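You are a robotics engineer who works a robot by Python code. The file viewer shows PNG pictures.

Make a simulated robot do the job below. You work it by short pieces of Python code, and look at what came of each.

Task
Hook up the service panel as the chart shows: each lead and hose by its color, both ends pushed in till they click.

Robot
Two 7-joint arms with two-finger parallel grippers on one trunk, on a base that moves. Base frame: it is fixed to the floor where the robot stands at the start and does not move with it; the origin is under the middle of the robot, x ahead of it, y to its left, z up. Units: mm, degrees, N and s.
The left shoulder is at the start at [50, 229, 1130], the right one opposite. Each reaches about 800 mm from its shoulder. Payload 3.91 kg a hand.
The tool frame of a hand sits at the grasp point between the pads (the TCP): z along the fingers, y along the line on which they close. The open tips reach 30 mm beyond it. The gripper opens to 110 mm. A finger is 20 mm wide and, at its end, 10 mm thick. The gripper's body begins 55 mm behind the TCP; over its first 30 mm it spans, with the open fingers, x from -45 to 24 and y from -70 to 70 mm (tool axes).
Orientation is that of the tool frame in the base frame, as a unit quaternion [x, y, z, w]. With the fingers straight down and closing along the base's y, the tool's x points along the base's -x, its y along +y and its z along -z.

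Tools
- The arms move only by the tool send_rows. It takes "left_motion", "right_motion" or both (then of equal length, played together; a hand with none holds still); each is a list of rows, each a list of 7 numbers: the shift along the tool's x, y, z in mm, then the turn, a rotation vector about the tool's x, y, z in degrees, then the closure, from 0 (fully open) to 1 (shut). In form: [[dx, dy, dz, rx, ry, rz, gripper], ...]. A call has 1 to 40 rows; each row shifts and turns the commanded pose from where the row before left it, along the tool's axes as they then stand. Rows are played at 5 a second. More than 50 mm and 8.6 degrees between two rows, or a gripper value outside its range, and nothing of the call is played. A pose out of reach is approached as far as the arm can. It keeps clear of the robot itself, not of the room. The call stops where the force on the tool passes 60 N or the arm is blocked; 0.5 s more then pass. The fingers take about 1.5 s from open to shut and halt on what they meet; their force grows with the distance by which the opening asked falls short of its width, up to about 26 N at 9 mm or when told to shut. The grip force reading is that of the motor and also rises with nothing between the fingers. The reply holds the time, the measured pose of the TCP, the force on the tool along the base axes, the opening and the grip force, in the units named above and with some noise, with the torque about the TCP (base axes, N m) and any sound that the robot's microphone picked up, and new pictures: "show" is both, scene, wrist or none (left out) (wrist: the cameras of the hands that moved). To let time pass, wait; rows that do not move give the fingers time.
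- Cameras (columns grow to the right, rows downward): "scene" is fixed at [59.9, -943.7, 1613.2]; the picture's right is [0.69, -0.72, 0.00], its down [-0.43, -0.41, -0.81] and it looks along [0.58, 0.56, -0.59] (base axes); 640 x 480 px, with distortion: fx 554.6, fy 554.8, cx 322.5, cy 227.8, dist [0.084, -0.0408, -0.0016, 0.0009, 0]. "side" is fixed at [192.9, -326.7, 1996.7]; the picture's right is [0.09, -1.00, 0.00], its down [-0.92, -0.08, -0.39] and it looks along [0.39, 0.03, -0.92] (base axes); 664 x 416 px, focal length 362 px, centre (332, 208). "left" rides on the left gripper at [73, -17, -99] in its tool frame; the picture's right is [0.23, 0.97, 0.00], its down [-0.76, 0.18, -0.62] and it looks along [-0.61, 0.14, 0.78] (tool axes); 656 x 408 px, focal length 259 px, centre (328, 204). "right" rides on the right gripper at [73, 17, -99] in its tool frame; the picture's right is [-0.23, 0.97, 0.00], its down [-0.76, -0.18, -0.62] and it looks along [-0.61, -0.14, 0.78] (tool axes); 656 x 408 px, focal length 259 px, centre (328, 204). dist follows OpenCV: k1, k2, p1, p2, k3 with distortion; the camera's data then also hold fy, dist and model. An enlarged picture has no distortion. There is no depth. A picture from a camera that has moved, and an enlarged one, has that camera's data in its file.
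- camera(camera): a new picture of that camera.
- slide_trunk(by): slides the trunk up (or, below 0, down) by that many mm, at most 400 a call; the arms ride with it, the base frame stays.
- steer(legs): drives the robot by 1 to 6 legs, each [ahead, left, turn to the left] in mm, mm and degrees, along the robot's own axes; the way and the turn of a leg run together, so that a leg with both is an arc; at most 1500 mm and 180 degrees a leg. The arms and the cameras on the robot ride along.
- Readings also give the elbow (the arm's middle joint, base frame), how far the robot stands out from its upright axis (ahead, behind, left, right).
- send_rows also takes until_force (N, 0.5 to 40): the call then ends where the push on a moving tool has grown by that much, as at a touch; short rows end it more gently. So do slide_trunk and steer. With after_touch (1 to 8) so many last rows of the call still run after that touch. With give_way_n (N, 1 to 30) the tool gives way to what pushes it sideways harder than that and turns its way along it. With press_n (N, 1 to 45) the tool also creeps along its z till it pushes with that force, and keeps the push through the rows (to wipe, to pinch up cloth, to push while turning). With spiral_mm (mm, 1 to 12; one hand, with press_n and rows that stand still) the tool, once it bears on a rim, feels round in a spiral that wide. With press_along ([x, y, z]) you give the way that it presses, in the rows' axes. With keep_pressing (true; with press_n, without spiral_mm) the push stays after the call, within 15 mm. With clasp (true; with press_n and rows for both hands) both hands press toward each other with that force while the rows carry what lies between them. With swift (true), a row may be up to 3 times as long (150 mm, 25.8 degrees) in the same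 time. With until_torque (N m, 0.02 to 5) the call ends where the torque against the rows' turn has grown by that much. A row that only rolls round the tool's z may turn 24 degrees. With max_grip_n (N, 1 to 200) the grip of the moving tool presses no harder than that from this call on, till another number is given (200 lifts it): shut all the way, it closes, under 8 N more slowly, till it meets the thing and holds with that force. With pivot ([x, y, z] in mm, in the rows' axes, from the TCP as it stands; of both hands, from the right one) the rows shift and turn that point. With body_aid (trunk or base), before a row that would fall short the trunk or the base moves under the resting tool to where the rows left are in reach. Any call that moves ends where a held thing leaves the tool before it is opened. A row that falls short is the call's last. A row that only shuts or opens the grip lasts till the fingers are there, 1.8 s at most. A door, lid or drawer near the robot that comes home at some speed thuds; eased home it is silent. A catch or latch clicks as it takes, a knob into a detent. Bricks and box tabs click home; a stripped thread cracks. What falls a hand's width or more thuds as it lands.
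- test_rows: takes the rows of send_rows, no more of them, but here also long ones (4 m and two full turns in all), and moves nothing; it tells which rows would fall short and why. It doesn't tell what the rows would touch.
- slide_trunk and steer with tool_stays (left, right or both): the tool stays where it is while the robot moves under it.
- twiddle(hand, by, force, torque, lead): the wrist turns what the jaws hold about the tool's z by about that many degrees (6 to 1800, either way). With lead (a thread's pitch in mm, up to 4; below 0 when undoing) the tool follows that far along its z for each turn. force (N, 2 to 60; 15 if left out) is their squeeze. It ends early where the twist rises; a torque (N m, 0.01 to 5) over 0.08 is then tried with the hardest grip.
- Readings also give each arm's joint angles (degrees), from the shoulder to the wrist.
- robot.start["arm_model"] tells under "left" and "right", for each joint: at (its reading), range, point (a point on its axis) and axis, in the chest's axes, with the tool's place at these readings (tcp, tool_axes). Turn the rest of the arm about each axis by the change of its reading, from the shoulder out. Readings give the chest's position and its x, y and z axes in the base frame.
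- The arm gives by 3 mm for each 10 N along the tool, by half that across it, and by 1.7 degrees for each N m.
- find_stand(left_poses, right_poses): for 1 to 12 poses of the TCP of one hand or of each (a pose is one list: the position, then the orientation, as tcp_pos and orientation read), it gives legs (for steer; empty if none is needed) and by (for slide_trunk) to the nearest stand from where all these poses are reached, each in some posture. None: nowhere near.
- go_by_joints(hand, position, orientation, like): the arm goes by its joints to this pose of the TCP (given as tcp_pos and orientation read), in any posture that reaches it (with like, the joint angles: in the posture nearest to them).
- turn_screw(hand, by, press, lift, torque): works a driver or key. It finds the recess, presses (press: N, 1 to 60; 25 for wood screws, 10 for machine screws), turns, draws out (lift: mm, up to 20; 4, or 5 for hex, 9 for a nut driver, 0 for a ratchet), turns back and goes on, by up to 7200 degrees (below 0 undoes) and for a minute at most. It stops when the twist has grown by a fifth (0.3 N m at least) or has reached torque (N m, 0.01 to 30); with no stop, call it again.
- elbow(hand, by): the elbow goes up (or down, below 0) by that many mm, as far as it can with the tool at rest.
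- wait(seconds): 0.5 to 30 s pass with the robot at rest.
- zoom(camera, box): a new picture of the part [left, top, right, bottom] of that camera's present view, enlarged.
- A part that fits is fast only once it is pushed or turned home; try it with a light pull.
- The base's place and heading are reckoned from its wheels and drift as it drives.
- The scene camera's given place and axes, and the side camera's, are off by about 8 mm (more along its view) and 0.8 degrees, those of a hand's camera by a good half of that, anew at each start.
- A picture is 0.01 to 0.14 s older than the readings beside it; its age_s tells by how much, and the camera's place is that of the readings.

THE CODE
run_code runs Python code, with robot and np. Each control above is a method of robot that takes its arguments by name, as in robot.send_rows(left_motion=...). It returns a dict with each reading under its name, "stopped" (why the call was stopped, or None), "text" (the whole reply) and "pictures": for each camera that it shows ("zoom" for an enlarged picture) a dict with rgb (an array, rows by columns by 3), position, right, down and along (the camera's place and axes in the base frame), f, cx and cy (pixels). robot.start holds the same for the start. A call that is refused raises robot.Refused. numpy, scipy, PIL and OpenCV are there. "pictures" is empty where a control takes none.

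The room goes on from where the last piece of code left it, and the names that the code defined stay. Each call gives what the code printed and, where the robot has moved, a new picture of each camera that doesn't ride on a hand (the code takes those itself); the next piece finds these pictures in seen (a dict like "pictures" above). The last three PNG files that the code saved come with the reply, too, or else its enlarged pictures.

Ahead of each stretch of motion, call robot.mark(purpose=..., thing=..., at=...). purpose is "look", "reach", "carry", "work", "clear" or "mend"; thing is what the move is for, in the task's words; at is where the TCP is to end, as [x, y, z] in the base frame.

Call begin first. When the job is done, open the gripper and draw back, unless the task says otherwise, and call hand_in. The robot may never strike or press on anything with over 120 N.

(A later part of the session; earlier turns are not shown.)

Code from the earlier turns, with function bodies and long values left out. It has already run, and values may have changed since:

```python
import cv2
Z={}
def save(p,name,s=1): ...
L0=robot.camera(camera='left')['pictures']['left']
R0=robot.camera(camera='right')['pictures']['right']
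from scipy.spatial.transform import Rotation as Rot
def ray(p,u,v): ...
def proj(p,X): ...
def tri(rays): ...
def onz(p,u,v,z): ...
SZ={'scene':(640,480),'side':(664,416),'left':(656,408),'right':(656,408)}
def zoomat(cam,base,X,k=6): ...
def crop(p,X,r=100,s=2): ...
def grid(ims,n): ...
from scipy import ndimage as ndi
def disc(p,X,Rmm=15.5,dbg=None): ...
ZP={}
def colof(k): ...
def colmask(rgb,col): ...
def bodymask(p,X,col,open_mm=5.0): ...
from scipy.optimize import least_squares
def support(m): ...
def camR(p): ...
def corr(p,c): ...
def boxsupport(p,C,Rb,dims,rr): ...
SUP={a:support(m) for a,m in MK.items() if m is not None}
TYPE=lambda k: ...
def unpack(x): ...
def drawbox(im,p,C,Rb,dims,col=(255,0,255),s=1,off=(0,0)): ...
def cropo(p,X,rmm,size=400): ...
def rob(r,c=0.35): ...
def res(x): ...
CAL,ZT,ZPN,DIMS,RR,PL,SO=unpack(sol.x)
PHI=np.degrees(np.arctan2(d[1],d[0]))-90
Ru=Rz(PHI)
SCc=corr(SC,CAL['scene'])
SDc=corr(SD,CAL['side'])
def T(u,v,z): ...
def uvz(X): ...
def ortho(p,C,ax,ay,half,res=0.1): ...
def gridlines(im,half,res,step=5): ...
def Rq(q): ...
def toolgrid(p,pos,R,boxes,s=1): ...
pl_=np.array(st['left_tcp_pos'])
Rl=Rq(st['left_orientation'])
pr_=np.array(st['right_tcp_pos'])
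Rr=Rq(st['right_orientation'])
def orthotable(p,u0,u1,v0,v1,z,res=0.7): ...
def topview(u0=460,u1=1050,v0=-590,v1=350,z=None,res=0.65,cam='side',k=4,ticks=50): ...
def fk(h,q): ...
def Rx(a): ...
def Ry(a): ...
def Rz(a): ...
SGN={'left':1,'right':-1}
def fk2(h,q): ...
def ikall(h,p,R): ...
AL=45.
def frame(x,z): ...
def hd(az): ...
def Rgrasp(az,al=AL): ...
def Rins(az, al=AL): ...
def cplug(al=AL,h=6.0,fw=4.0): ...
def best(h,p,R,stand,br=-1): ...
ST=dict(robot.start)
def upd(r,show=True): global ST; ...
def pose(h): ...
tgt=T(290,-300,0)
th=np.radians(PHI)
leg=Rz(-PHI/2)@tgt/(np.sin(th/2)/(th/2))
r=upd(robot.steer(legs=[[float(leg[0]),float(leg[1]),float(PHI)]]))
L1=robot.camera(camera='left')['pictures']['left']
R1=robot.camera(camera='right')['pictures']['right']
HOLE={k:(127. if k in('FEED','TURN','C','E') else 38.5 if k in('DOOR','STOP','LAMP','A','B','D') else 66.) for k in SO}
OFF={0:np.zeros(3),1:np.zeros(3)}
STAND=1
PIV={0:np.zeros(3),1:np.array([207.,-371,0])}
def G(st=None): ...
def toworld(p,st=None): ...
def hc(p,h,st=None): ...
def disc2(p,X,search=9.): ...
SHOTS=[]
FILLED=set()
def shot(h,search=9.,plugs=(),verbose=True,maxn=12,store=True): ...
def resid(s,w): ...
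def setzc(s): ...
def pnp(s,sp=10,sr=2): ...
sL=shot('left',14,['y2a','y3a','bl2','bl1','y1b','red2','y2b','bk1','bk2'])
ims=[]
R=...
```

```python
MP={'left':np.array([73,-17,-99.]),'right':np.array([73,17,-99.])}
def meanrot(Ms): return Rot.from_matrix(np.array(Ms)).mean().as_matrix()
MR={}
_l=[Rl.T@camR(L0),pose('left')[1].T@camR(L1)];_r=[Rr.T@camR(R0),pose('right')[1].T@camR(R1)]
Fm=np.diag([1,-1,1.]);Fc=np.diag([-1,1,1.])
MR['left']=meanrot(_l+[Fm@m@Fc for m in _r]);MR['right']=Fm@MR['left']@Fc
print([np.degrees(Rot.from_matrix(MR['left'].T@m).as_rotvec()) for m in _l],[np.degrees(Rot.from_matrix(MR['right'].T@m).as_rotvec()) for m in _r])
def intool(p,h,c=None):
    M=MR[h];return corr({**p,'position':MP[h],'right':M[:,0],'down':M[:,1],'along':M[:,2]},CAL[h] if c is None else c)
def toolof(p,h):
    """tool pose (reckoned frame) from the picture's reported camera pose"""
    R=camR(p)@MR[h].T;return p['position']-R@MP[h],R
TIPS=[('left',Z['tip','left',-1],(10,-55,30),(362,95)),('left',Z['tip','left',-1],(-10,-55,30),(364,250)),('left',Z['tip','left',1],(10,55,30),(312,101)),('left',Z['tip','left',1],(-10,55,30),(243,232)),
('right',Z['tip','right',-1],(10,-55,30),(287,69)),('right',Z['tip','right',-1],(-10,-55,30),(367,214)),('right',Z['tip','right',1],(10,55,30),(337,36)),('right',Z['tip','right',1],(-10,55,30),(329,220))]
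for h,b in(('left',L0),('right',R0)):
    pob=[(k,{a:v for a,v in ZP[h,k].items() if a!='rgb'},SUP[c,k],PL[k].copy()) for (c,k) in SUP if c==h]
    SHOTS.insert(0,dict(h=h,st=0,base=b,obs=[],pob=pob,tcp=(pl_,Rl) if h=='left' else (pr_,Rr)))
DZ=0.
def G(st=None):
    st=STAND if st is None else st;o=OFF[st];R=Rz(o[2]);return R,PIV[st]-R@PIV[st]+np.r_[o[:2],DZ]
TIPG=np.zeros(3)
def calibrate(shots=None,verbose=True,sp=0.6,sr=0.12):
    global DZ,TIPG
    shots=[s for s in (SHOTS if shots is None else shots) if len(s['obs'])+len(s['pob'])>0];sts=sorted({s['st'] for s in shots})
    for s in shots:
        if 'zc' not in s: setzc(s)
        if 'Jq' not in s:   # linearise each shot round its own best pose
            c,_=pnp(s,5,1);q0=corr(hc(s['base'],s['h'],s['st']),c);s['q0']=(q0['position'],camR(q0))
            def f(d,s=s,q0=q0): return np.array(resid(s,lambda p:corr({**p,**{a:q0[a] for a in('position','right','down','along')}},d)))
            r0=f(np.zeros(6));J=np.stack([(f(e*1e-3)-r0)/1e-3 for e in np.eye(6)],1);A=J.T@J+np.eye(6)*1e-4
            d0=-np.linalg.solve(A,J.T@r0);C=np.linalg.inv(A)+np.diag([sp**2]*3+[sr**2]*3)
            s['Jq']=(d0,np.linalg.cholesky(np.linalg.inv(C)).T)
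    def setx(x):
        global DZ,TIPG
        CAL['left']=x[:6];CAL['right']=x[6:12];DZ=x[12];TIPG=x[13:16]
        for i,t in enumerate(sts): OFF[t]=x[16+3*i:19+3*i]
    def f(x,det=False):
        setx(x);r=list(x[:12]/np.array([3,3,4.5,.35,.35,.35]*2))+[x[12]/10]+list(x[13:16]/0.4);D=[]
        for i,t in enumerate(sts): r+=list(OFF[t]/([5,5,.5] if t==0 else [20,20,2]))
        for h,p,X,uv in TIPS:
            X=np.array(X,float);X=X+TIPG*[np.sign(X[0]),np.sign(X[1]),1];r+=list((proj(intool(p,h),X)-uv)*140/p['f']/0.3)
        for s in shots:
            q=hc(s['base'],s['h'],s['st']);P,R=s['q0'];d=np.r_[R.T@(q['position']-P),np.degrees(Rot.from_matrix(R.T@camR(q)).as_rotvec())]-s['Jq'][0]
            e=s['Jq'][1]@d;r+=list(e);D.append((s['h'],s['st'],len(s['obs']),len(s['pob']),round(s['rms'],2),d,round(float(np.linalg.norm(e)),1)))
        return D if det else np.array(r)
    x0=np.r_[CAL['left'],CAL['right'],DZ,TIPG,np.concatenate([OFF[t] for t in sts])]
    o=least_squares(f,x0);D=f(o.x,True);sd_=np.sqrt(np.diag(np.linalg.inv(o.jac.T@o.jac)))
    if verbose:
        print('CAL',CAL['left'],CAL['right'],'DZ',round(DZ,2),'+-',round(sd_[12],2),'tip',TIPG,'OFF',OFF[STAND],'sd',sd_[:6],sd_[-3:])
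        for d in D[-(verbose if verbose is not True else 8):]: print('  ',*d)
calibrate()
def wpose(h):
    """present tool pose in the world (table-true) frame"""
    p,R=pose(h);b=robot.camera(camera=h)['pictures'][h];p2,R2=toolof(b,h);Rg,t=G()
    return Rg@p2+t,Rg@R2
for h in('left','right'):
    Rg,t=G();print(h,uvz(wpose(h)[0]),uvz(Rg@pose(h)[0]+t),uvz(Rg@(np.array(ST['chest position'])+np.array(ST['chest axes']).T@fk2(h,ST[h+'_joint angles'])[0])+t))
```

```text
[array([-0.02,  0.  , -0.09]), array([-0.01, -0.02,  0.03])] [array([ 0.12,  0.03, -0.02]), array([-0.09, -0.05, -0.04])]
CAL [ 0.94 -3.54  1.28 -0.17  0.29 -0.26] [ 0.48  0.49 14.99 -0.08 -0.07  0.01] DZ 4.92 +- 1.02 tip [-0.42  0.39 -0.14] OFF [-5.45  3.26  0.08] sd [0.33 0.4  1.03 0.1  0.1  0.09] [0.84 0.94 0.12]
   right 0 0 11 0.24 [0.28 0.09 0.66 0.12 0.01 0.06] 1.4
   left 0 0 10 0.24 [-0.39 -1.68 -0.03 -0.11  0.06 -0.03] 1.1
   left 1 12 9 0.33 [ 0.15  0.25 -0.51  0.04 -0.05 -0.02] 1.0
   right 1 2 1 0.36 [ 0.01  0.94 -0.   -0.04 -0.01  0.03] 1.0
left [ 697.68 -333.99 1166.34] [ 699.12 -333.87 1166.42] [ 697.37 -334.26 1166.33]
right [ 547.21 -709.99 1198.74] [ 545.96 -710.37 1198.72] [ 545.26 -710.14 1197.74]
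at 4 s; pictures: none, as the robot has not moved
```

```python
_src=None
def calibrate(shots=None,verbose=True,sp=0.6,sr=0.1):
    global DZ,TIPG
    shots=[s for s in (SHOTS if shots is None else shots) if len(s['obs'])+len(s['pob'])>0];sts=sorted({s['st'] for s in shots})
    for s in shots:
        if 'zc' not in s: setzc(s)
        if 'Jq' not in s:
            c,_=pnp(s,5,1);q0=corr(hc(s['base'],s['h'],s['st']),c);s['q0']=(q0['position'],camR(q0))
            def f(d,s=s,q0=q0): return np.array(resid(s,lambda p:corr({**p,**{a:q0[a] for a in('position','right','down','along')}},d)))
            r0=f(np.zeros(6));J=np.stack([(f(e*1e-3)-r0)/1e-3 for e in np.eye(6)],1);A=J.T@J+np.eye(6)*1e-4
            d0=-np.linalg.solve(A,J.T@r0);C=np.linalg.inv(A)+np.diag([sp**2]*3+[sr**2]*3)
            s['Jq']=(d0,np.linalg.cholesky(np.linalg.inv(C)).T)
    def setx(x):
        global DZ,TIPG
        CAL['left']=x[:6];CAL['right']=x[6:12];DZ=x[12];TIPG=x[13:16]
        for i,t in enumerate(sts): OFF[t]=x[16+3*i:19+3*i]
    def f(x,det=False):
        setx(x);r=list(x[:12]/np.array([3,3,9,.35,.35,.35]*2))+[x[12]/10]+list(x[13:16]/0.4);D=[]
        for i,t in enumerate(sts): r+=list(OFF[t]/([5,5,.5] if t==0 else [30,30,3]))
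        for h,p,X,uv in TIPS:
            X=np.array(X,float);X=X+TIPG*[np.sign(X[0]),np.sign(X[1]),1];r+=list((proj(intool(p,h),X)-uv)*140/p['f']/0.3)
        for s in shots:
            q=hc(s['base'],s['h'],s['st']);P,R=s['q0'];d=np.r_[R.T@(q['position']-P),np.degrees(Rot.from_matrix(R.T@camR(q)).as_rotvec())]-s['Jq'][0]
            e=s['Jq'][1]@d;r+=list(e);D.append((s['h'],s['st'],len(s['obs']),len(s['pob']),round(s['rms'],2),d,round(float(np.linalg.norm(e)),1)))
        return D if det else np.array(r)
    x0=np.r_[CAL['left'],CAL['right'],DZ,TIPG,np.concatenate([OFF[t] for t in sts])]
    o=least_squares(f,x0);D=f(o.x,True);sd_=np.sqrt(np.diag(np.linalg.inv(o.jac.T@o.jac)))
    if verbose:
        print('CAL',CAL['left'],CAL['right'],'DZ',round(DZ,2),'+-',round(sd_[12],2),'tip',TIPG,'OFF',OFF[STAND],'sd',sd_[:6],sd_[-3:])
        for d in D[-(verbose if verbose is not True else 8):]: print('  ',*d)
calibrate()
def wpose(h):
    """present tool pose in the world frame: mean of the reading and the camera's place"""
    p,R=pose(h);b=robot.camera(camera=h)['pictures'][h];p2,R2=toolof(b,h);Rg,t=G()
    return Rg@((p+p2)/2)+t,Rg@meanrot([R,R2])
# ---- clearance model (table frame) ----
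def boxpts(lo,hi,n=4): return np.stack(np.meshgrid(*[np.linspace(a,b,n) for a,b in zip(lo,hi)]),-1).reshape(-1,3)
def handpts(h,w=30):
    t=np.linspace(0,2*np.pi,12,endpoint=False)
    cyl=np.concatenate([np.stack([42*np.cos(t),42*np.sin(t),np.full(12,z)],1) for z in(-110,-135,-160,-190,-225)])
    return dict(body=np.r_[boxpts([-24,-55,-105],[24,55,-55],6),boxpts([-45,-22,-105],[-24,22,-55])],wrist=cyl,
      cam=np.r_[MP[h]+boxpts([-14,-16,-24],[24,16,10],3),np.linspace([24,0,-115],MP[h],5)],fing=np.r_[boxpts([-10,w/2,-55],[10,w/2+11,30],3),boxpts([-10,-w/2-11,-55],[10,-w/2,30],3)])
def sdbox(P,lo,hi):
    d=np.maximum(np.array(lo)-P,P-np.array(hi));return np.linalg.norm(np.maximum(d,0),axis=1)+np.minimum(d.max(1),0)
def clear(h,p,R,w=30,skip=()):
    out={}
    for nm,X in handpts(h,w).items():
        P=(p+X@R.T)@Ru
        c={'table':(P[:,2]-ZT).min(),'panel':sdbox(P,[836,-535,0],[1028,302,ZPN]).min(),'chart':(1038-P[:,0]).min()}
        for k in FILLED:
            if k not in skip: s=uvz(SO[k]);c[k]=sdbox(P,s+[-9,-9,0],s+[9,9,42]).min()
        k=min(c,key=c.get);out[nm]=(k,round(float(c[k]),1))
    return out
def ang(Ra,Rb): return np.degrees(Rot.from_matrix(Ra.T@Rb).magnitude())
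def dense(wps,smooth=0.12,N=400):
    P=np.array([w[0] for w in wps],float);Q=Rot.from_matrix(np.array([w[1] for w in wps]))
    c=np.array([max(np.linalg.norm(P[i+1]-P[i])/42,ang(wps[i][1],wps[i+1][1])/7.6,1e-3) for i in range(len(wps)-1)])
    s=np.r_[0,np.cumsum(c)];t=np.linspace(0,s[-1],N+1)
    from scipy.spatial.transform import Slerp
    q=Slerp(s,Q)(np.clip(t,0,s[-1])).as_quat()
    for i in range(1,len(q)):
        if q[i]@q[i-1]<0: q[i]*=-1
    X=np.c_[np.stack([np.interp(t,s,P[:,j]) for j in range(3)],1),q]
    if len(wps)>2 and smooth>0:
        sg=min(smooth*N,0.45*c.min()/s[-1]*N)+1e-6;X=ndi.gaussian_filter1d(np.r_[2*X[0]-X[:0:-1],X,2*X[-1]-X[-2::-1]],sg,axis=0)[N:2*N+1]
    return X,s[-1]
def ease(n,r=2.0):
    t=(np.arange(n)+0.5);v=np.minimum(1,np.minimum(t,n-t)/r);s=np.cumsum(v);return np.r_[0,s/s[-1]]
def sample(X,s):
    N=len(X)-1;Y=np.stack([np.interp(s*N,np.arange(N+1),X[:,j]) for j in range(7)],1)
    return Y[:,:3],Rot.from_quat(Y[:,3:]).as_matrix()
def torows(P,R,g):
    g=np.broadcast_to(g,len(P)-1)
    return [[*map(float,R[i].T@(P[i+1]-P[i])),*map(float,np.degrees(Rot.from_matrix(R[i].T@R[i+1]).as_rotvec())),float(g[i])] for i in range(len(P)-1)]
GR={'left':0.,'right':0.}
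def gw(w): return float(np.clip(1-w/110,0,1))
def plan(spec,nmin=3,verbose=True):
    """spec: hand -> dict(wps=[(p,R)..] in world, g=closure, delay=rows, gdelay=rows, n=rows)"""
    out={};tr={};ns={}
    for h,s in spec.items():
        X,c=dense([s.get('start') or wpose(h)]+list(s['wps']));tr[h]=X;ns[h]=max(nmin,int(np.ceil(c+2)),s.get('n',0))
    n=max(ns[h]+spec[h].get('delay',0) for h in spec)
    for h,s in spec.items():
        d=s.get('delay',0);m=ns[h] if s.get('early') else n-d
        e=np.r_[np.zeros(d),ease(m),np.ones(n-d-m)];P,R=sample(tr[h],e)
        g=np.full(n,s.get('g',GR[h]));g[:s.get('gdelay',0)]=GR[h]
        out[h]=dict(P=P,R=R,rows=torows(P,R,g))
        if verbose:
            cl=[clear(h,P[i],R[i],110*(1-g[max(i-1,0)]),s.get('skip',())) for i in range(1,n+1)]
            print(h,n,'rows; least clearance',{k:min((c[k] for c in cl),key=lambda a:a[1]) for k in cl[0]})
    if verbose and len(spec)==2:
        from scipy.spatial.distance import cdist
        H={h:np.concatenate(list(handpts(h).values())) for h in spec}
        print('hand gap',round(min(cdist(*[out[h]['P'][i]+H[h]@out[h]['R'][i].T for h in spec]).min() for i in range(n+1))))
    return out
def args(pl): return {h+'_motion':v['rows'] for h,v in pl.items()}
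def test(pl): r=robot.test_rows(**args(pl));print(r['text']);return r
def toreck(p): Rg,t=G();return (Rg.T@(np.asarray(p)-t)).tolist()
def brief(r,hs):
    ls=[l for l in r['text'].split('\n') if not any(l.startswith(a) for a in('left_','right_','trunk travel','robot x','stands out','chest '))]
    print(' | '.join(ls))
    for h in hs: print('  ',h,'uvz',uvz(G()[0]@pose(h)[0]+G()[1]),'F',uvz(ST[h+'_ft_force']),'T',uvz(ST[h+'_ft_torque']),'w',ST[h+'_width'],ST[h+'_gripper_force'],'q',np.round(ST[h+'_joint angles']).astype(int).tolist())
def run(pl,**kw):
    r=upd(robot.send_rows(**args(pl),**kw),False)
    for h,v in pl.items(): GR[h]=v['rows'][-1][6]
    brief(r,pl.keys())
    for h,v in pl.items():
        if 'P' in v:
            p,R=wpose(h);print('   off',h,uvz(p-v['P'][-1]),round(ang(R,v['R'][-1]),2))
    return r
def graspose(k,dz=0.,al=AL):
    R=Rgrasp(PL[k][2],al);return np.r_[PL[k][:2],ZT+7.5+dz]-R@cplug(al),R
def lying(k,dz,tilt,back=0.):
    """hand over plug k, tilted by 'tilt' from upright (45 = grasp tilt, below 0 = leaning outward)"""
    R=Rgrasp(PL[k][2],90-tilt);return np.r_[PL[k][:2],ZT+7.5+dz]-back*hd(PL[k][2])-R@cplug(),R
pl=plan({'left':dict(wps=[lying('bk1',130,35,30),graspose('bk1',45)],g=gw(32)),'right':dict(wps=[lying('bk2',110,8,-10)],g=gw(32))})
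test(pl);
```

```text
CAL [ 0.93 -3.65  1.87 -0.17  0.29 -0.27] [ 0.48  0.36 15.58 -0.08 -0.07  0.01] DZ 5.46 +- 1.05 tip [-0.46  0.18 -0.07] OFF [-5.71  3.32  0.08] sd [0.33 0.41 1.07 0.1  0.1  0.09] [0.85 0.94 0.12]
   right 0 0 11 0.24 [0.23 0.1  0.67 0.12 0.01 0.06] 1.4
   left 0 0 10 0.24 [-0.35 -1.64 -0.01 -0.11  0.06 -0.03] 1.0
   left 1 12 9 0.33 [ 0.19  0.27 -0.5   0.04 -0.05 -0.02] 1.0
   right 1 2 1 0.36 [-0.05  0.94  0.01 -0.03 -0.01  0.03] 1.0
left 17 rows; least clearance {'body': ('panel', 50.4), 'wrist': ('panel', 89.4), 'cam': ('panel', 139.8), 'fing': ('panel', 27.5)}
right 17 rows; least clearance {'body': ('panel', 152.1), 'wrist': ('panel', 208.0), 'cam': ('panel', 205.5), 'fing': ('panel', 75.9)}
hand gap 110
right hand would fall short: row 14, 15, 16, 17 (row 14: joint 1, 2 at its end (1 is at the shoulder); short by 29.0 mm and 6.0 degrees; another posture of the arm reaches the last pose; with body_aid the robot looks for a place from which the rows are in reach)
at 4 s; pictures: scene, side
```

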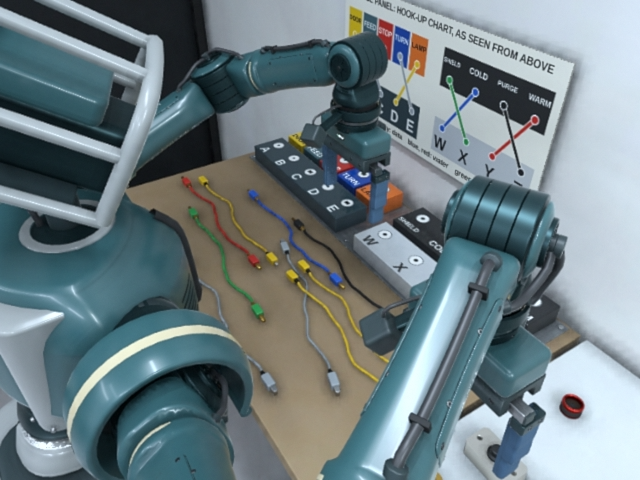

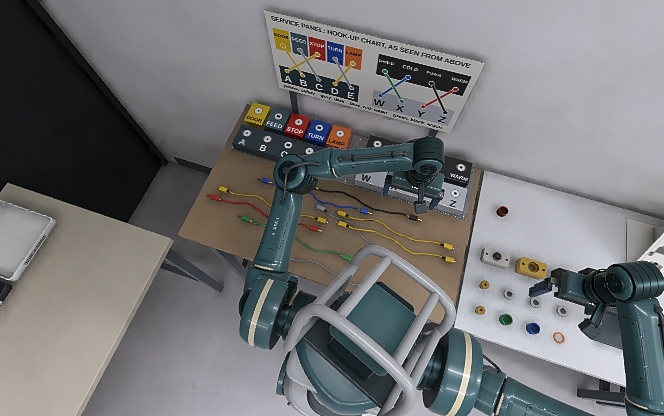

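```python
def chest():
    Rg,t=G();return Rg@np.array(ST['chest position'])+t,Rg@np.array(ST['chest axes']).T
def postures(h,p,R,br=-1):
    c,Rc=chest();o=ikall(h,Rc.T@(p-c),Rc.T@R)
    if not len(o): return o
    E=o[:,7:10];ok=(E[:,1]*SGN[h]>170)&(E[:,2]<120)&(o[:,1]<80)
    if br: ok&=o[:,5]*br>0
    return o[ok]
pw,Rw=lying('bk2',120,8,-15)
o=postures('right',pw,Rw);print(o[np.argsort(-o[:,-1])][:12])
print(postures('right',*graspose('bk2'))[::2])
qt=o[o[:,-1].argmax(),:7];q0=np.array(ST['right_joint angles']);c,Rc=chest()
for t in np.linspace(0,1,11):
    p,R,E,W=fk2('right',q0+(qt-q0)*t);print(uvz(c+Rc@p),uvz(c+Rc@E),uvz(Rc@R[:,2]))
```

```text
[[ 113.53   17.89 -112.69   83.56  110.16  -85.47  -31.26  328.75 -306.68  112.98   29.53]
 [ 110.95   18.82 -108.86   83.56  107.17  -88.04  -30.39  332.04 -311.1   101.06   26.96]
 [ 108.29   19.59 -104.97   83.56  104.21  -90.64  -29.66  335.08 -314.71   88.79   24.36]
 [ 105.57   20.18 -101.02   83.56  101.29  -93.28  -29.06  337.85 -317.49   76.25   21.72]
 [ 102.81   20.59  -97.04   83.56   98.38  -95.95  -28.6   340.33 -319.42   63.5    19.05]
 [ 100.02   20.82  -93.03   83.56   95.47  -98.63  -28.27  342.52 -320.5    50.59   16.37]
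 [  97.21   20.86  -89.01   83.56   92.56 -101.33  -28.08  344.4  -320.72   37.59   13.67]
 [  94.41   20.73  -85.     83.56   89.63 -104.04  -28.02  345.98 -320.08   24.56   10.96]
 [  91.63   20.41  -81.     83.56   86.66 -106.74  -28.11  347.22 -318.58   11.56    8.26]
 [  88.88   19.91  -77.03   83.56   83.64 -109.44  -28.35  348.14 -316.23   -1.33    5.56]
 [  86.19   19.23  -73.11   83.56   80.55 -112.12  -28.75  348.73 -313.04  -14.06    2.88]
 [  83.57   18.39  -69.25   83.56   77.38 -114.78  -29.32  348.98 -309.03  -26.57    0.22]]
[[  86.01   -7.03 -109.27   57.6    77.01 -112.62  -27.22  354.16 -172.32  -27.84    2.38]]
[ 544.99 -710.15 1198.28] [ 290.62 -815.5  1267.28] [ 0.  0. -1.]
[ 565.63 -724.59 1162.06] [ 300.51 -835.82 1215.48] [ 0.03  0.2  -0.98]
[ 595.3  -719.46 1124.11] [ 325.94 -846.13 1168.3 ] [ 0.03  0.37 -0.93]
[ 630.74 -694.32 1090.05] [ 364.33 -846.13 1130.75] [-0.    0.49 -0.87]
[ 666.71 -651.76 1063.36] [ 411.62 -835.96 1106.65] [-0.06  0.56 -0.83]
[ 697.85 -597.17 1044.58] [ 462.74 -816.2  1098.21] [-0.13  0.57 -0.81]
[ 720.87 -537.96 1031.62] [ 512.32 -787.81 1105.8 ] [-0.2   0.52 -0.83]
[ 735.97 -482.32 1021.49] [ 555.28 -752.08 1128.01] [-0.23  0.41 -0.88]
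[ 746.95 -437.72 1012.52] [ 587.47 -710.44 1161.91] [-0.21  0.26 -0.94]
[ 759.69 -409.42 1006.42] [ 605.99 -664.45 1203.48] [-0.13  0.07 -0.99]
[ 779.44 -399.27 1009.03] [ 609.47 -615.67 1248.1 ] [ 0.   -0.14 -0.99]
at 4 s; pictures: none, as the robot has not moved
```

```python
pl=plan({'left':dict(wps=[lying('bk1',130,35,30),graspose('bk1',45)],g=gw(32))})
robot.mark(purpose='reach',thing='black hose, left plug',at=toreck(pl['left']['P'][-1]))
run(pl)
def quat(R): return Rot.from_matrix(G()[0].T@R).as_quat().tolist()
robot.mark(purpose='reach',thing='black hose, right plug',at=toreck(pw))
r=upd(robot.go_by_joints(hand='right',position=toreck(pw),orientation=quat(Rw),like=[102,20,-97,84,98,-96,-28]),False);brief(r,['left','right'])
sL=shot('left',10,['bk1','bl1']);sR=shot('right',10,['bk2','y2b','y3b'])
calibrate()
save(grid([sL['base']['rgb'],sR['base']['rgb']],1),'a.png',1.5)
```

```text
left 17 rows; least clearance {'body': ('panel', 50.4), 'wrist': ('panel', 89.4), 'cam': ('panel', 139.8), 'fing': ('panel', 27.5)}
t: 7.6 | left joints allow a turn about the tool's z of: [140.0, -200.0]
   left uvz [781.22 -39.82 926.86] F [-0.73  0.03 -0.8 ] T [0.03 0.01 0.  ] w 31.8 0.0 q [106, 25, -127, 90, 82, -99, -31]
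   off left [ 0.59  1.55 -1.24] 0.24
t: 11.3
   left uvz [781.14 -40.35 926.86] F [-0.39 -0.51 -0.2 ] T [-0.01  0.02  0.02] w 31.8 0.0 q [106, 25, -127, 90, 82, -99, -31]
   right uvz [ 780.15 -398.8  1010.06] F [-0.29  0.75 -0.7 ] T [ 0.   -0.05 -0.02] w 109.8 0.1 q [100, 21, -93, 84, 96, -98, -28]
left sockets ['E', 'D', 'C', 'LAMP', 'TURN', 'STOP'] plugs ['bk1', 'bl1']
right sockets ['Z', 'Y', 'X', 'PURGE'] plugs ['bk2']
CAL [ 1.17 -3.45  1.66 -0.15  0.21 -0.25] [ 0.47  0.52 15.14 -0.09 -0.06 -0.03] DZ 5.11 +- 0.91 tip [-0.45  0.26 -0.25] OFF [-5.39  3.1   0.05] sd [0.26 0.34 0.92 0.08 0.08 0.08] [0.44 0.69 0.08]
   right 0 0 11 0.24 [0.29 0.14 0.58 0.11 0.02 0.02] 1.2
   left 0 0 10 0.24 [-0.09 -1.55  0.14 -0.09 -0.02 -0.01] 1.0
   left 1 12 9 0.33 [ 0.05  0.46 -0.28  0.06 -0.15  0.02] 1.5
   right 1 2 1 0.36 [-0.26  1.04 -0.03 -0.05 -0.02  0.  ] 1.2
   left 1 6 2 0.74 [-0.32 -0.56 -0.61 -0.01  0.09 -0.04] 1.7
   right 1 4 1 0.37 [-0.   -0.08  0.65  0.1  -0.08  0.08] 1.4
at 11 s; pictures: scene, side, a.png
```

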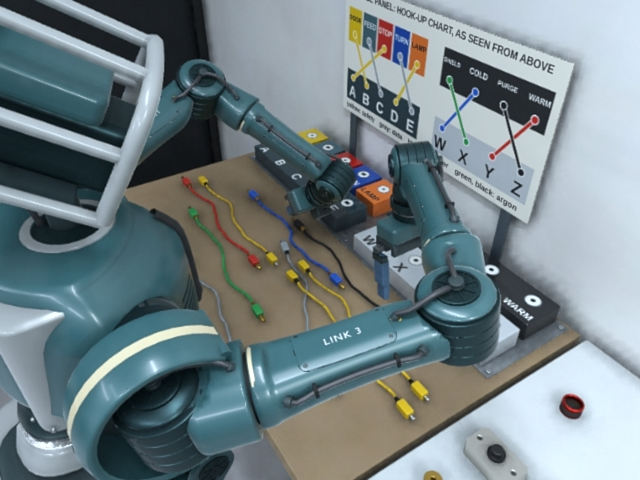

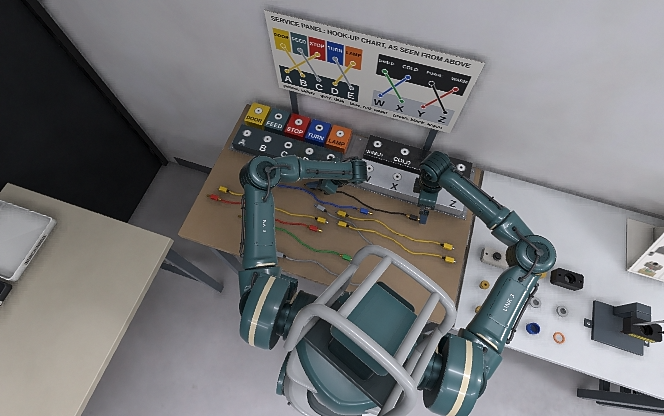

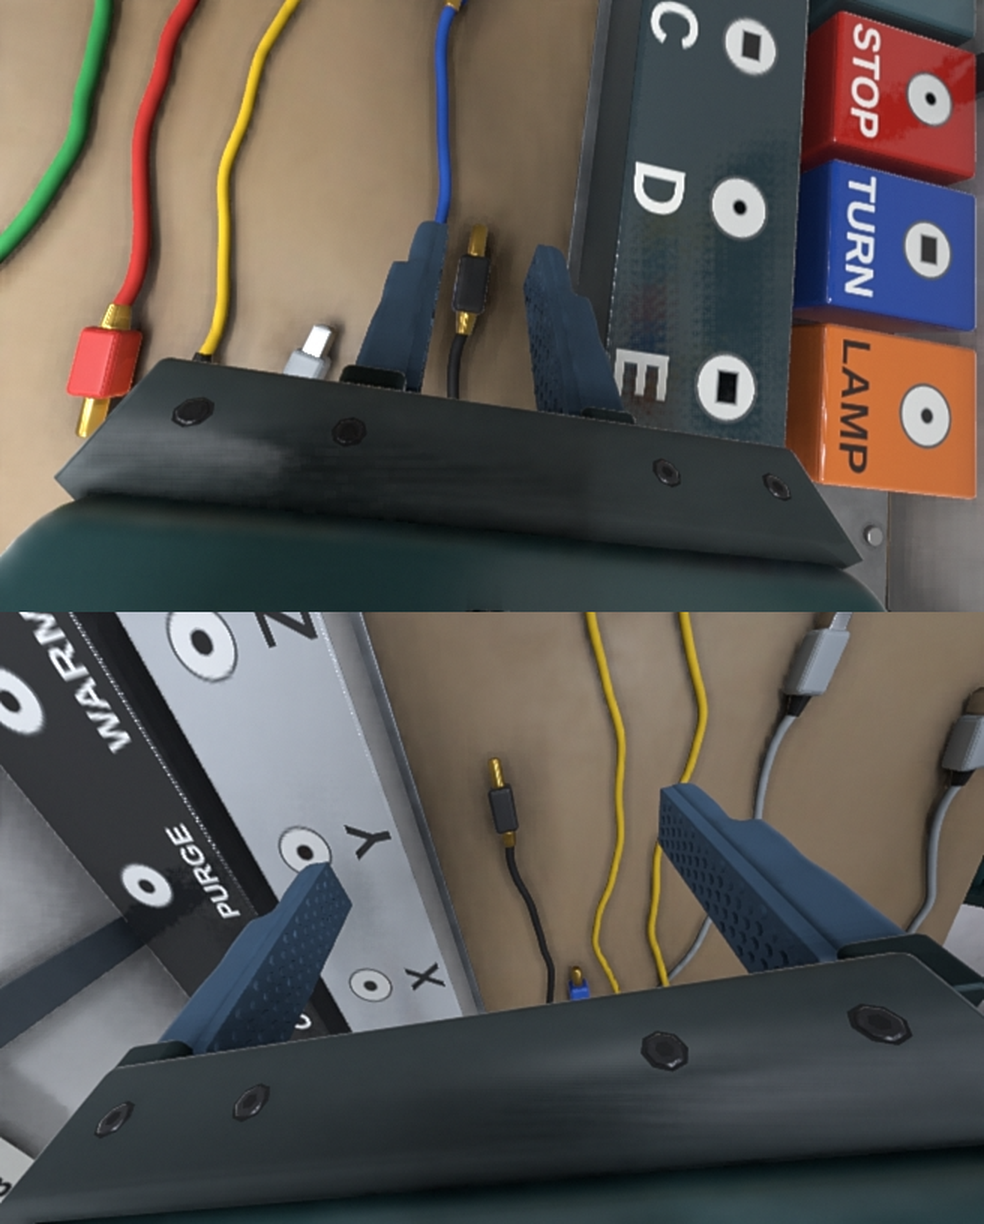

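```python
def posed(s,p): 
    P,R=s['q0'];return {**p,'position':P,'right':R[:,0],'down':R[:,1],'along':R[:,2]}
def vpose(s):
    """tool pose in the world from the shot's own landmarks"""
    P,R=s['q0'];m=intool({},s['h']);Rt=R@camR(m).T;return P-Rt@m['position'],Rt
PIN={'yellow':(5.2,10.5),'gray':(8,13.),'hose':(7.4,17.5)}
def ptype(k): return colof(k) if colof(k) in('yellow','gray') else 'hose'
def drawplug(im,p,C,Rb,tp,s=1,off=(0,0)):
    drawbox(im,p,C,Rb,[28,14,16] if tp=='gray' else [28,15,15],s=s,off=off);d,L=PIN[tp]
    if tp=='gray': drawbox(im,p,C+Rb[:,0]*(14+L/2),Rb,[L,8,11.7],(0,255,0),s=s,off=off);return
    t=np.linspace(0,2*np.pi,24)
    for a in(14,14+L):
        uv=(proj(p,C+np.stack([np.full(24,a),d/2*np.cos(t),d/2*np.sin(t)],1)@Rb.T)+0.5-off)*s-0.5
        cv2.polylines(im,[np.round(uv*16).astype(np.int32)],True,(0,255,0),1,cv2.LINE_AA,4)
print(uvz(vpose(sL)[0]),uvz(wpose('left')[0]),uvz(vpose(sR)[0]),uvz(wpose('right')[0]))
ims=[]
for s,k in((sL,'bk1'),(sR,'bk2')):
    C=np.r_[PL[k][:2],ZT+7.5];p=posed(s,zoomat(s['h'],posed(s,s['base']),C,3.3));im,sc,off=cropo(p,C,48,700);drawplug(im,p,C,Rz(PL[k][2]),'hose',sc,off);ims.append(im)
save(grid(ims,2),'a.png')
p=posed(sL,zoomat('left',posed(sL,sL['base']),np.r_[PL['bk1'][:2],ZT],2.2))
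save(gridlines(ortho(p,np.r_[PL['bk1'][:2],ZT+3],T(0,-1,0),T(-1,0,0),40,0.1),40,0.1,10),'b.png')
pl=plan({'left':dict(wps=[graspose('bk1')]),'right':dict(wps=[wpose('right')])})
pl=plan({'right':dict(wps=[lying('bk2',60,45),graspose('bk2')])});test(pl);
```

```text
[781.6  -40.12 926.38] [781.47 -40.22 926.76] [ 779.87 -399.22 1008.11] [ 780.26 -399.19 1008.56]
left 4 rows; least clearance {'body': ('panel', 6.6), 'wrist': ('panel', 51.7), 'cam': ('panel', 100.3), 'fing': ('table', 1.5)}
right 4 rows; least clearance {'body': ('panel', 161.4), 'wrist': ('chart', 215.1), 'cam': ('panel', 214.4), 'fing': ('panel', 79.1)}
hand gap 117
right 9 rows; least clearance {'body': ('panel', 6.8), 'wrist': ('panel', 51.7), 'cam': ('panel', 100.7), 'fing': ('panel', -9.4)}
right hand would fall short: row 7, 8, 9 (row 7: the arm would meet the other arm; short by 21.0 mm and 2.0 degrees; another posture of the arm reaches the last pose; with body_aid the robot looks for a place from which the rows are in reach)
at 11 s; pictures: scene, side, a.png, b.png
```

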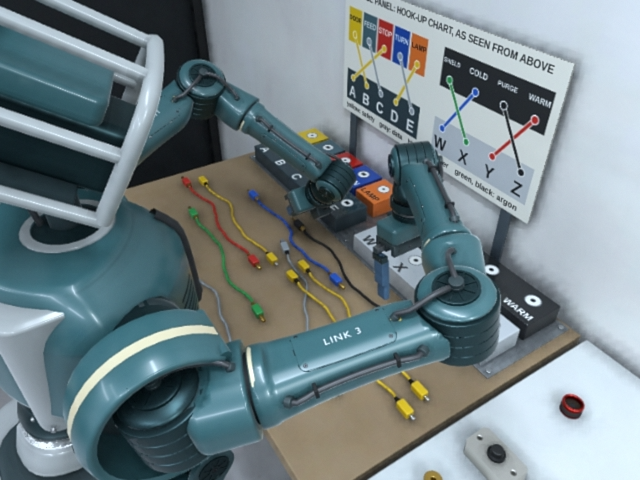

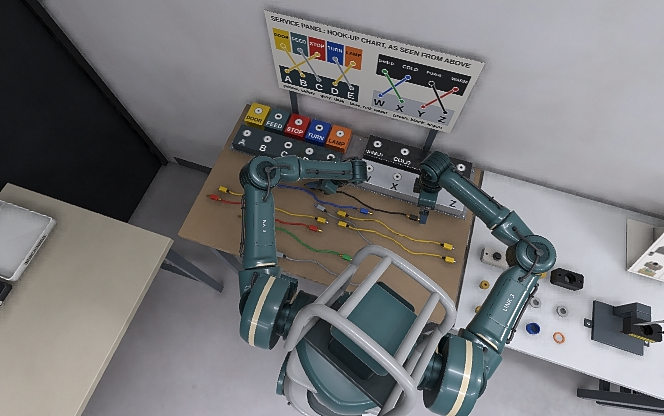

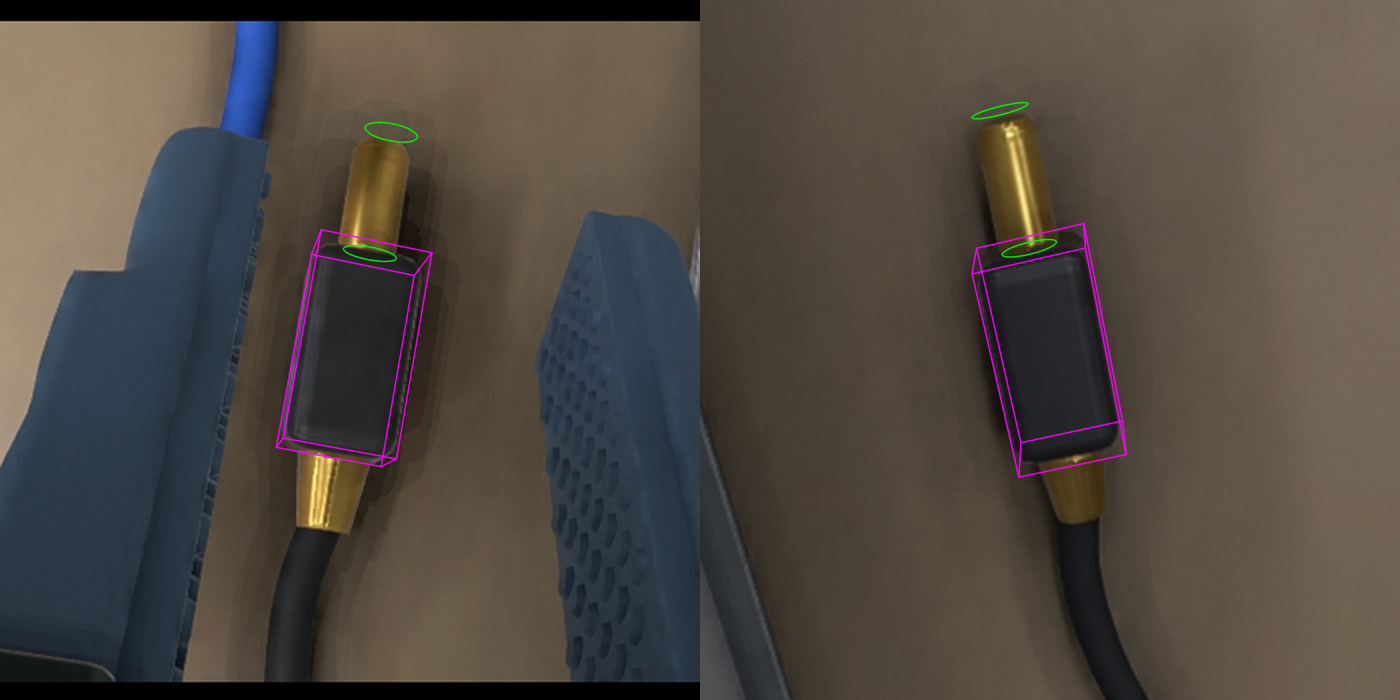

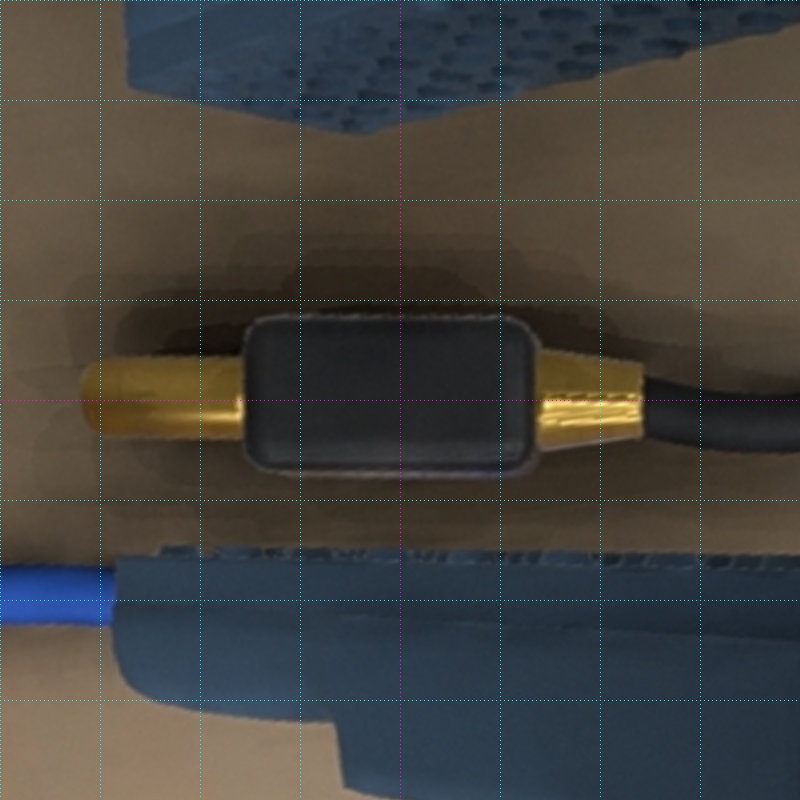

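```python
PIN['hose']=(7.7,16.)
PL['bk1'][2]=PHI+90;PL['bk2'][2]=PHI-90
def grip(h,g,**kw):
    r=upd(robot.send_rows(**{h+'_motion':[[0,0,0,0,0,0,g]]},**kw),False);GR[h]=g;brief(r,[h]);return r
p,R=graspose('bk1');p=p+T(0.8,0,0)
pl=plan({'left':dict(start=vpose(sL),wps=[(p,R)],g=gw(24),n=5)})
robot.mark(purpose='reach',thing='black hose, left plug',at=toreck(p))
r=run(pl,until_force=6)
sL=shot('left',6,[]);calibrate(verbose=1);print(uvz(vpose(sL)[0]-p))
C=np.r_[PL['bk1'][:2],ZT+7.5];q=posed(sL,zoomat('left',posed(sL,sL['base']),C,3.0));im,sc,off=cropo(q,C,36,700);drawplug(im,q,C,Rz(PL['bk1'][2]),'hose',sc,off);save(im,'a.png')
```

```text
left 5 rows; least clearance {'body': ('panel', 6.5), 'wrist': ('panel', 49.0), 'cam': ('panel', 98.7), 'fing': ('table', 1.5)}
t: 13.8 | left joints allow a turn about the tool's z of: [140.0, -200.0] | stopped in row 5 (left hand): the force on the tool changed by as much as was asked; the commanded pose now lies on the row's line, as far along as the tool got
   left uvz [782.01 -43.54 887.11] F [ 0.77 -0.64  1.3 ] T [0.   0.02 0.02] w 23.9 0.1 q [101, 22, -129, 86, 82, -96, -28]
   off left [-1.19 -2.81  4.24] 0.48
left sockets ['E', 'D'] plugs []
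CAL [ 1.19 -3.53  1.77 -0.16  0.2  -0.26] [ 0.46  0.49 15.18 -0.1  -0.05 -0.04] DZ 5.13 +- 0.89 tip [-0.45  0.24 -0.2 ] OFF [-5.29  3.21  0.05] sd [0.25 0.33 0.91 0.07 0.07 0.08] [0.39 0.66 0.07]
   left 1 2 0 0.01 [-0.52  0.28 -0.59  0.01  0.    0.04] 1.2
[-1.35 -2.59  3.55]
at 14 s; pictures: scene, side, a.png
```

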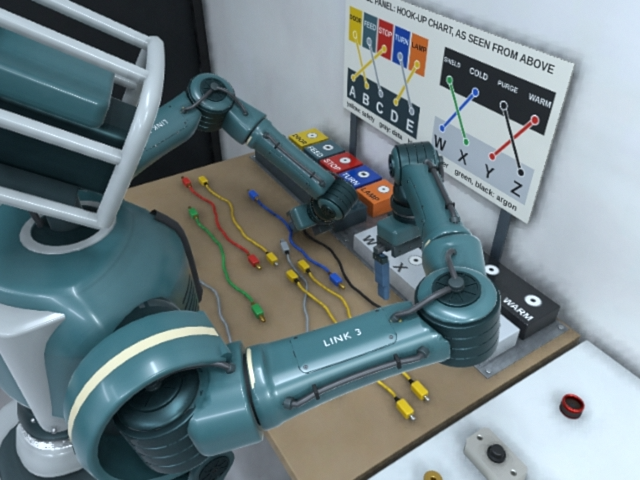

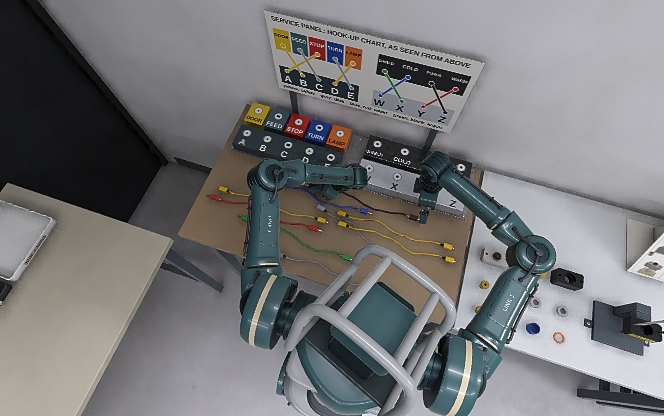

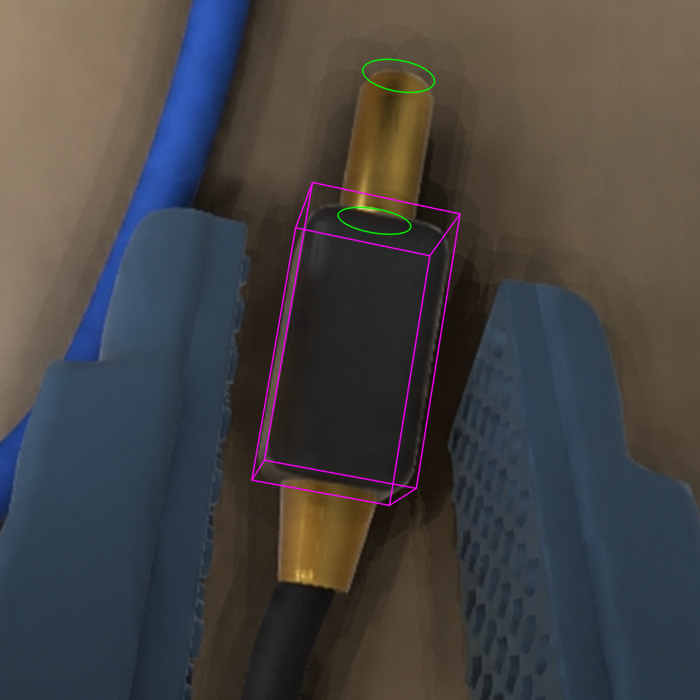

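```python
print(r['text'])
pt,Rt=vpose(sL)
BX=[([-23,-54,-105],[23,54,-55],(255,0,255)),([-10,12,-55],[10,22,30],(0,255,0)),([-10,-22,-55],[10,-12,30],(0,255,0))]
a=corr(zoomat('scene',SCc,pt+[0,0,10],6),CAL['scene']);b=corr(zoomat('side',SDc,pt+[0,0,10],6),CAL['side'])
save(grid([toolgrid(a,pt,Rt,BX,1.2),toolgrid(a,pt,Rt,[],1.2),toolgrid(b,pt,Rt,BX,1.15),toolgrid(b,pt,Rt,[],1.15)],2),'a.png')
q=posed(sL,robot.camera(camera='left')['pictures']['left']);save(toolgrid(q,pt,Rt,BX[1:],2),'b.png')
```

```text
t: 13.8
left_tcp_pos: [755.0, -231.0, 882.0]
left_orientation: [0.729, 0.567, 0.302, -0.237]
left_ft_force: [0.6, -0.8, 1.3]
left_ft_torque: [0.01, 0.02, 0.02]
left_width: 23.9
left_gripper_force: 0.1
left_joint angles: [101.4, 22.3, -128.8, 86.4, 81.5, -96.3, -28.5]
left_elbow: [615.1, -126.0, 1172.7]
right_tcp_pos: [669.0, -576.5, 1004.4]
right_orientation: [-0.619, 0.782, -0.042, -0.056]
right_ft_force: [-0.3, -0.1, 0.2]
right_ft_torque: [0.02, 0.0, -0.01]
right_width: 109.8
right_gripper_force: 0.0
right_joint angles: [100.3, 20.7, -93.3, 83.5, 95.9, -98.6, -28.3]
right_elbow: [464.0, -763.7, 1181.3]
left joints allow a turn about the tool's z of: [140.0, -200.0]
trunk travel left (down, up): [-350.0, 153.0]
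robot x, y, heading: [207.2, -371.9, -14.1]
stands out: [568.0, 295.0, 406.0, 382.0]
chest position: [207.3, -370.6, 1128.3]
chest axes: [[0.9706, -0.2407, -0.0001], [0.2407, 0.9706, 0.0001], [0.0, -0.0001, 1.0]]
stopped in row 5 (left hand): the force on the tool changed by as much as was asked; the commanded pose now lies on the row's line, as far along as the tool got
at 14 s; pictures: a.png, b.png
```

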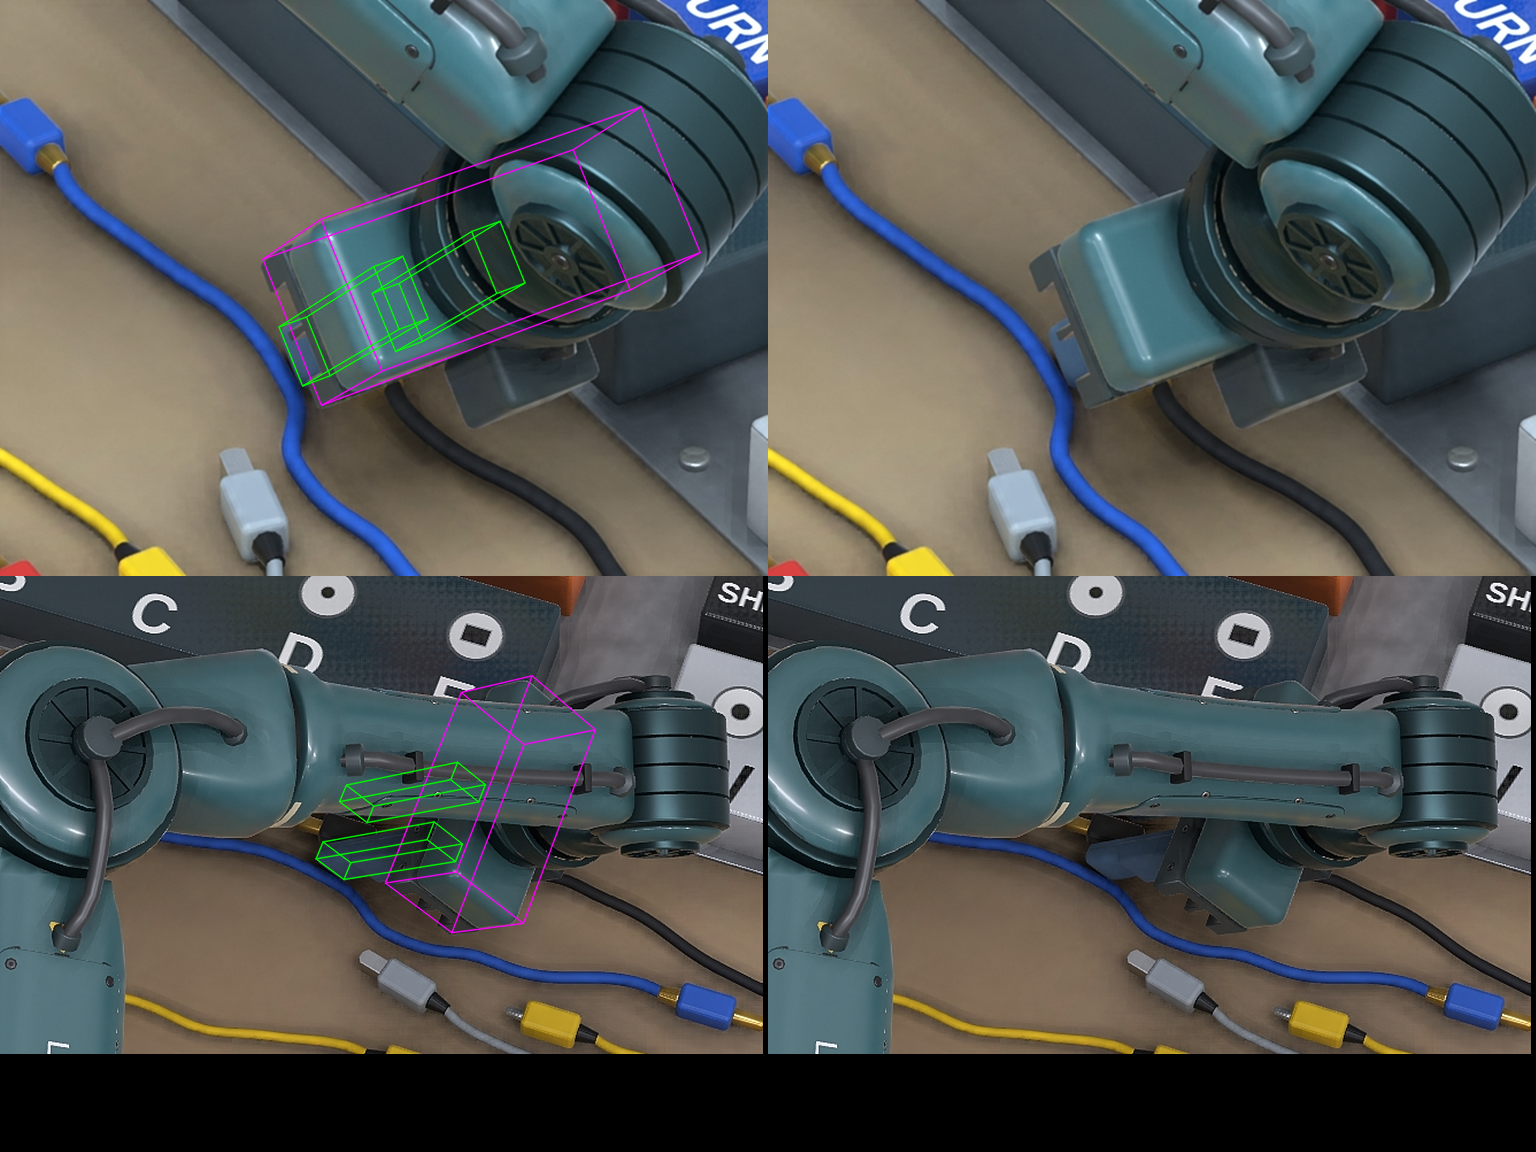

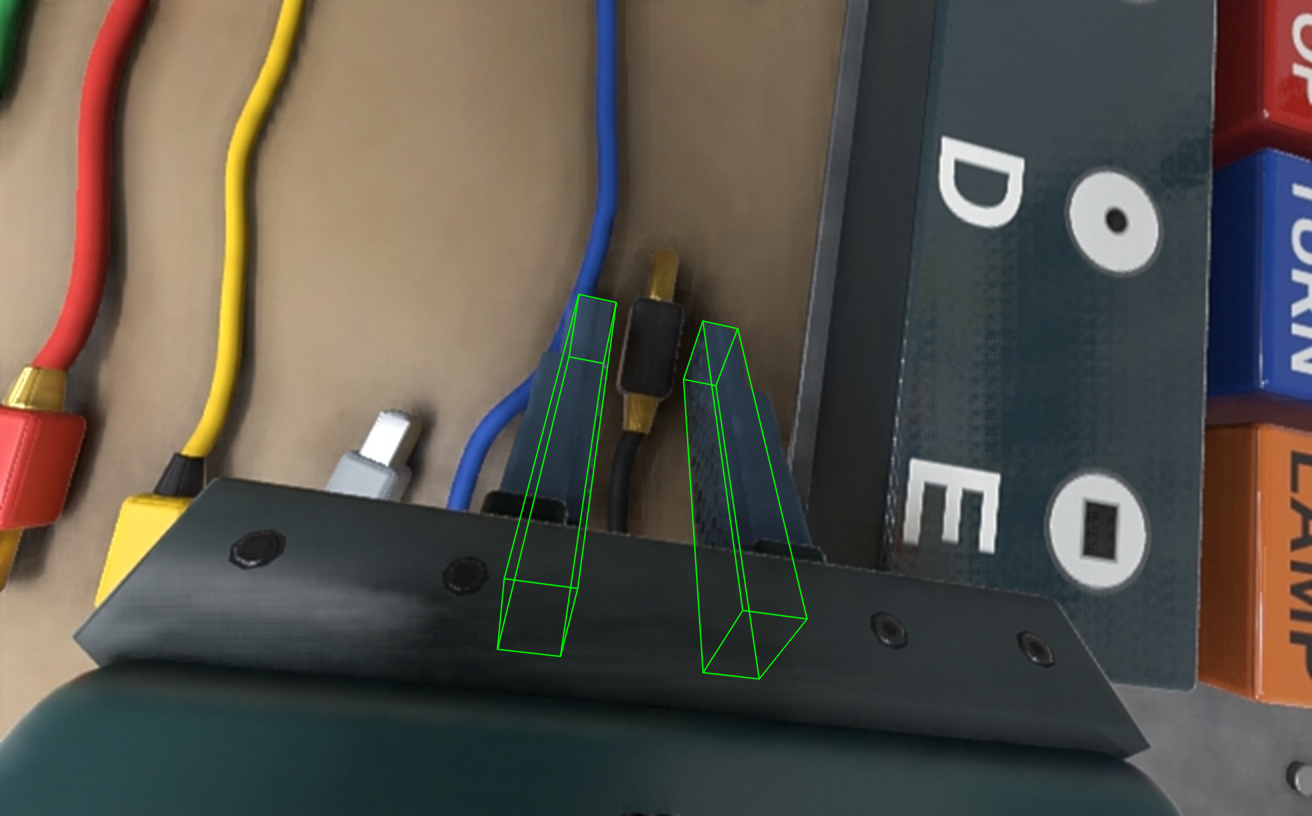

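```python
p,R=graspose('bk1');p=p+T(0.6,0,0)
pl=plan({'left':dict(start=vpose(sL),wps=[(p,R)],g=gw(19),n=3)},verbose=False)
rows=[[0,0,0,0,0,0,gw(19)]]+pl['left']['rows'];pl['left']['rows']=rows
r=run(pl,until_force=6)
sL=shot('left',6,[]);calibrate(verbose=1);print(uvz(vpose(sL)[0]-p))
def viewplug(s,C,Rb,tp,k=3.0,rmm=36,size=700):
    q=posed(s,zoomat(s['h'],posed(s,s['base']),C,k));im,sc,off=cropo(q,C,rmm,size);drawplug(im,q,C,Rb,tp,sc,off);return im
save(viewplug(sL,np.r_[PL['bk1'][:2],ZT+7.5],Rz(PL['bk1'][2]),'hose'),'a.png')
```

```text
t: 15.2 | left joints allow a turn about the tool's z of: [140.0, -200.0]
   left uvz [782.96 -39.76 883.23] F [-0.39 -0.51  1.6 ] T [-0.04  0.02  0.02] w 19.1 0.6 q [101, 23, -129, 86, 81, -96, -28]
   off left [1.12 1.4  1.18] 0.27
left sockets ['E', 'D'] plugs []
CAL [ 1.23 -3.45  1.93 -0.15  0.18 -0.23] [ 0.48  0.51 15.19 -0.1  -0.07 -0.02] DZ 4.97 +- 0.88 tip [-0.46  0.19 -0.28] OFF [-5.61  2.99  0.08] sd [0.25 0.32 0.9  0.07 0.07 0.08] [0.37 0.65 0.07]
   left 1 2 0 0.01 [ 0.94 -0.05 -0.84 -0.06  0.15 -0.1 ] 2.6
[-0.03  1.5   0.55]
at 15 s; pictures: scene, side, a.png
```

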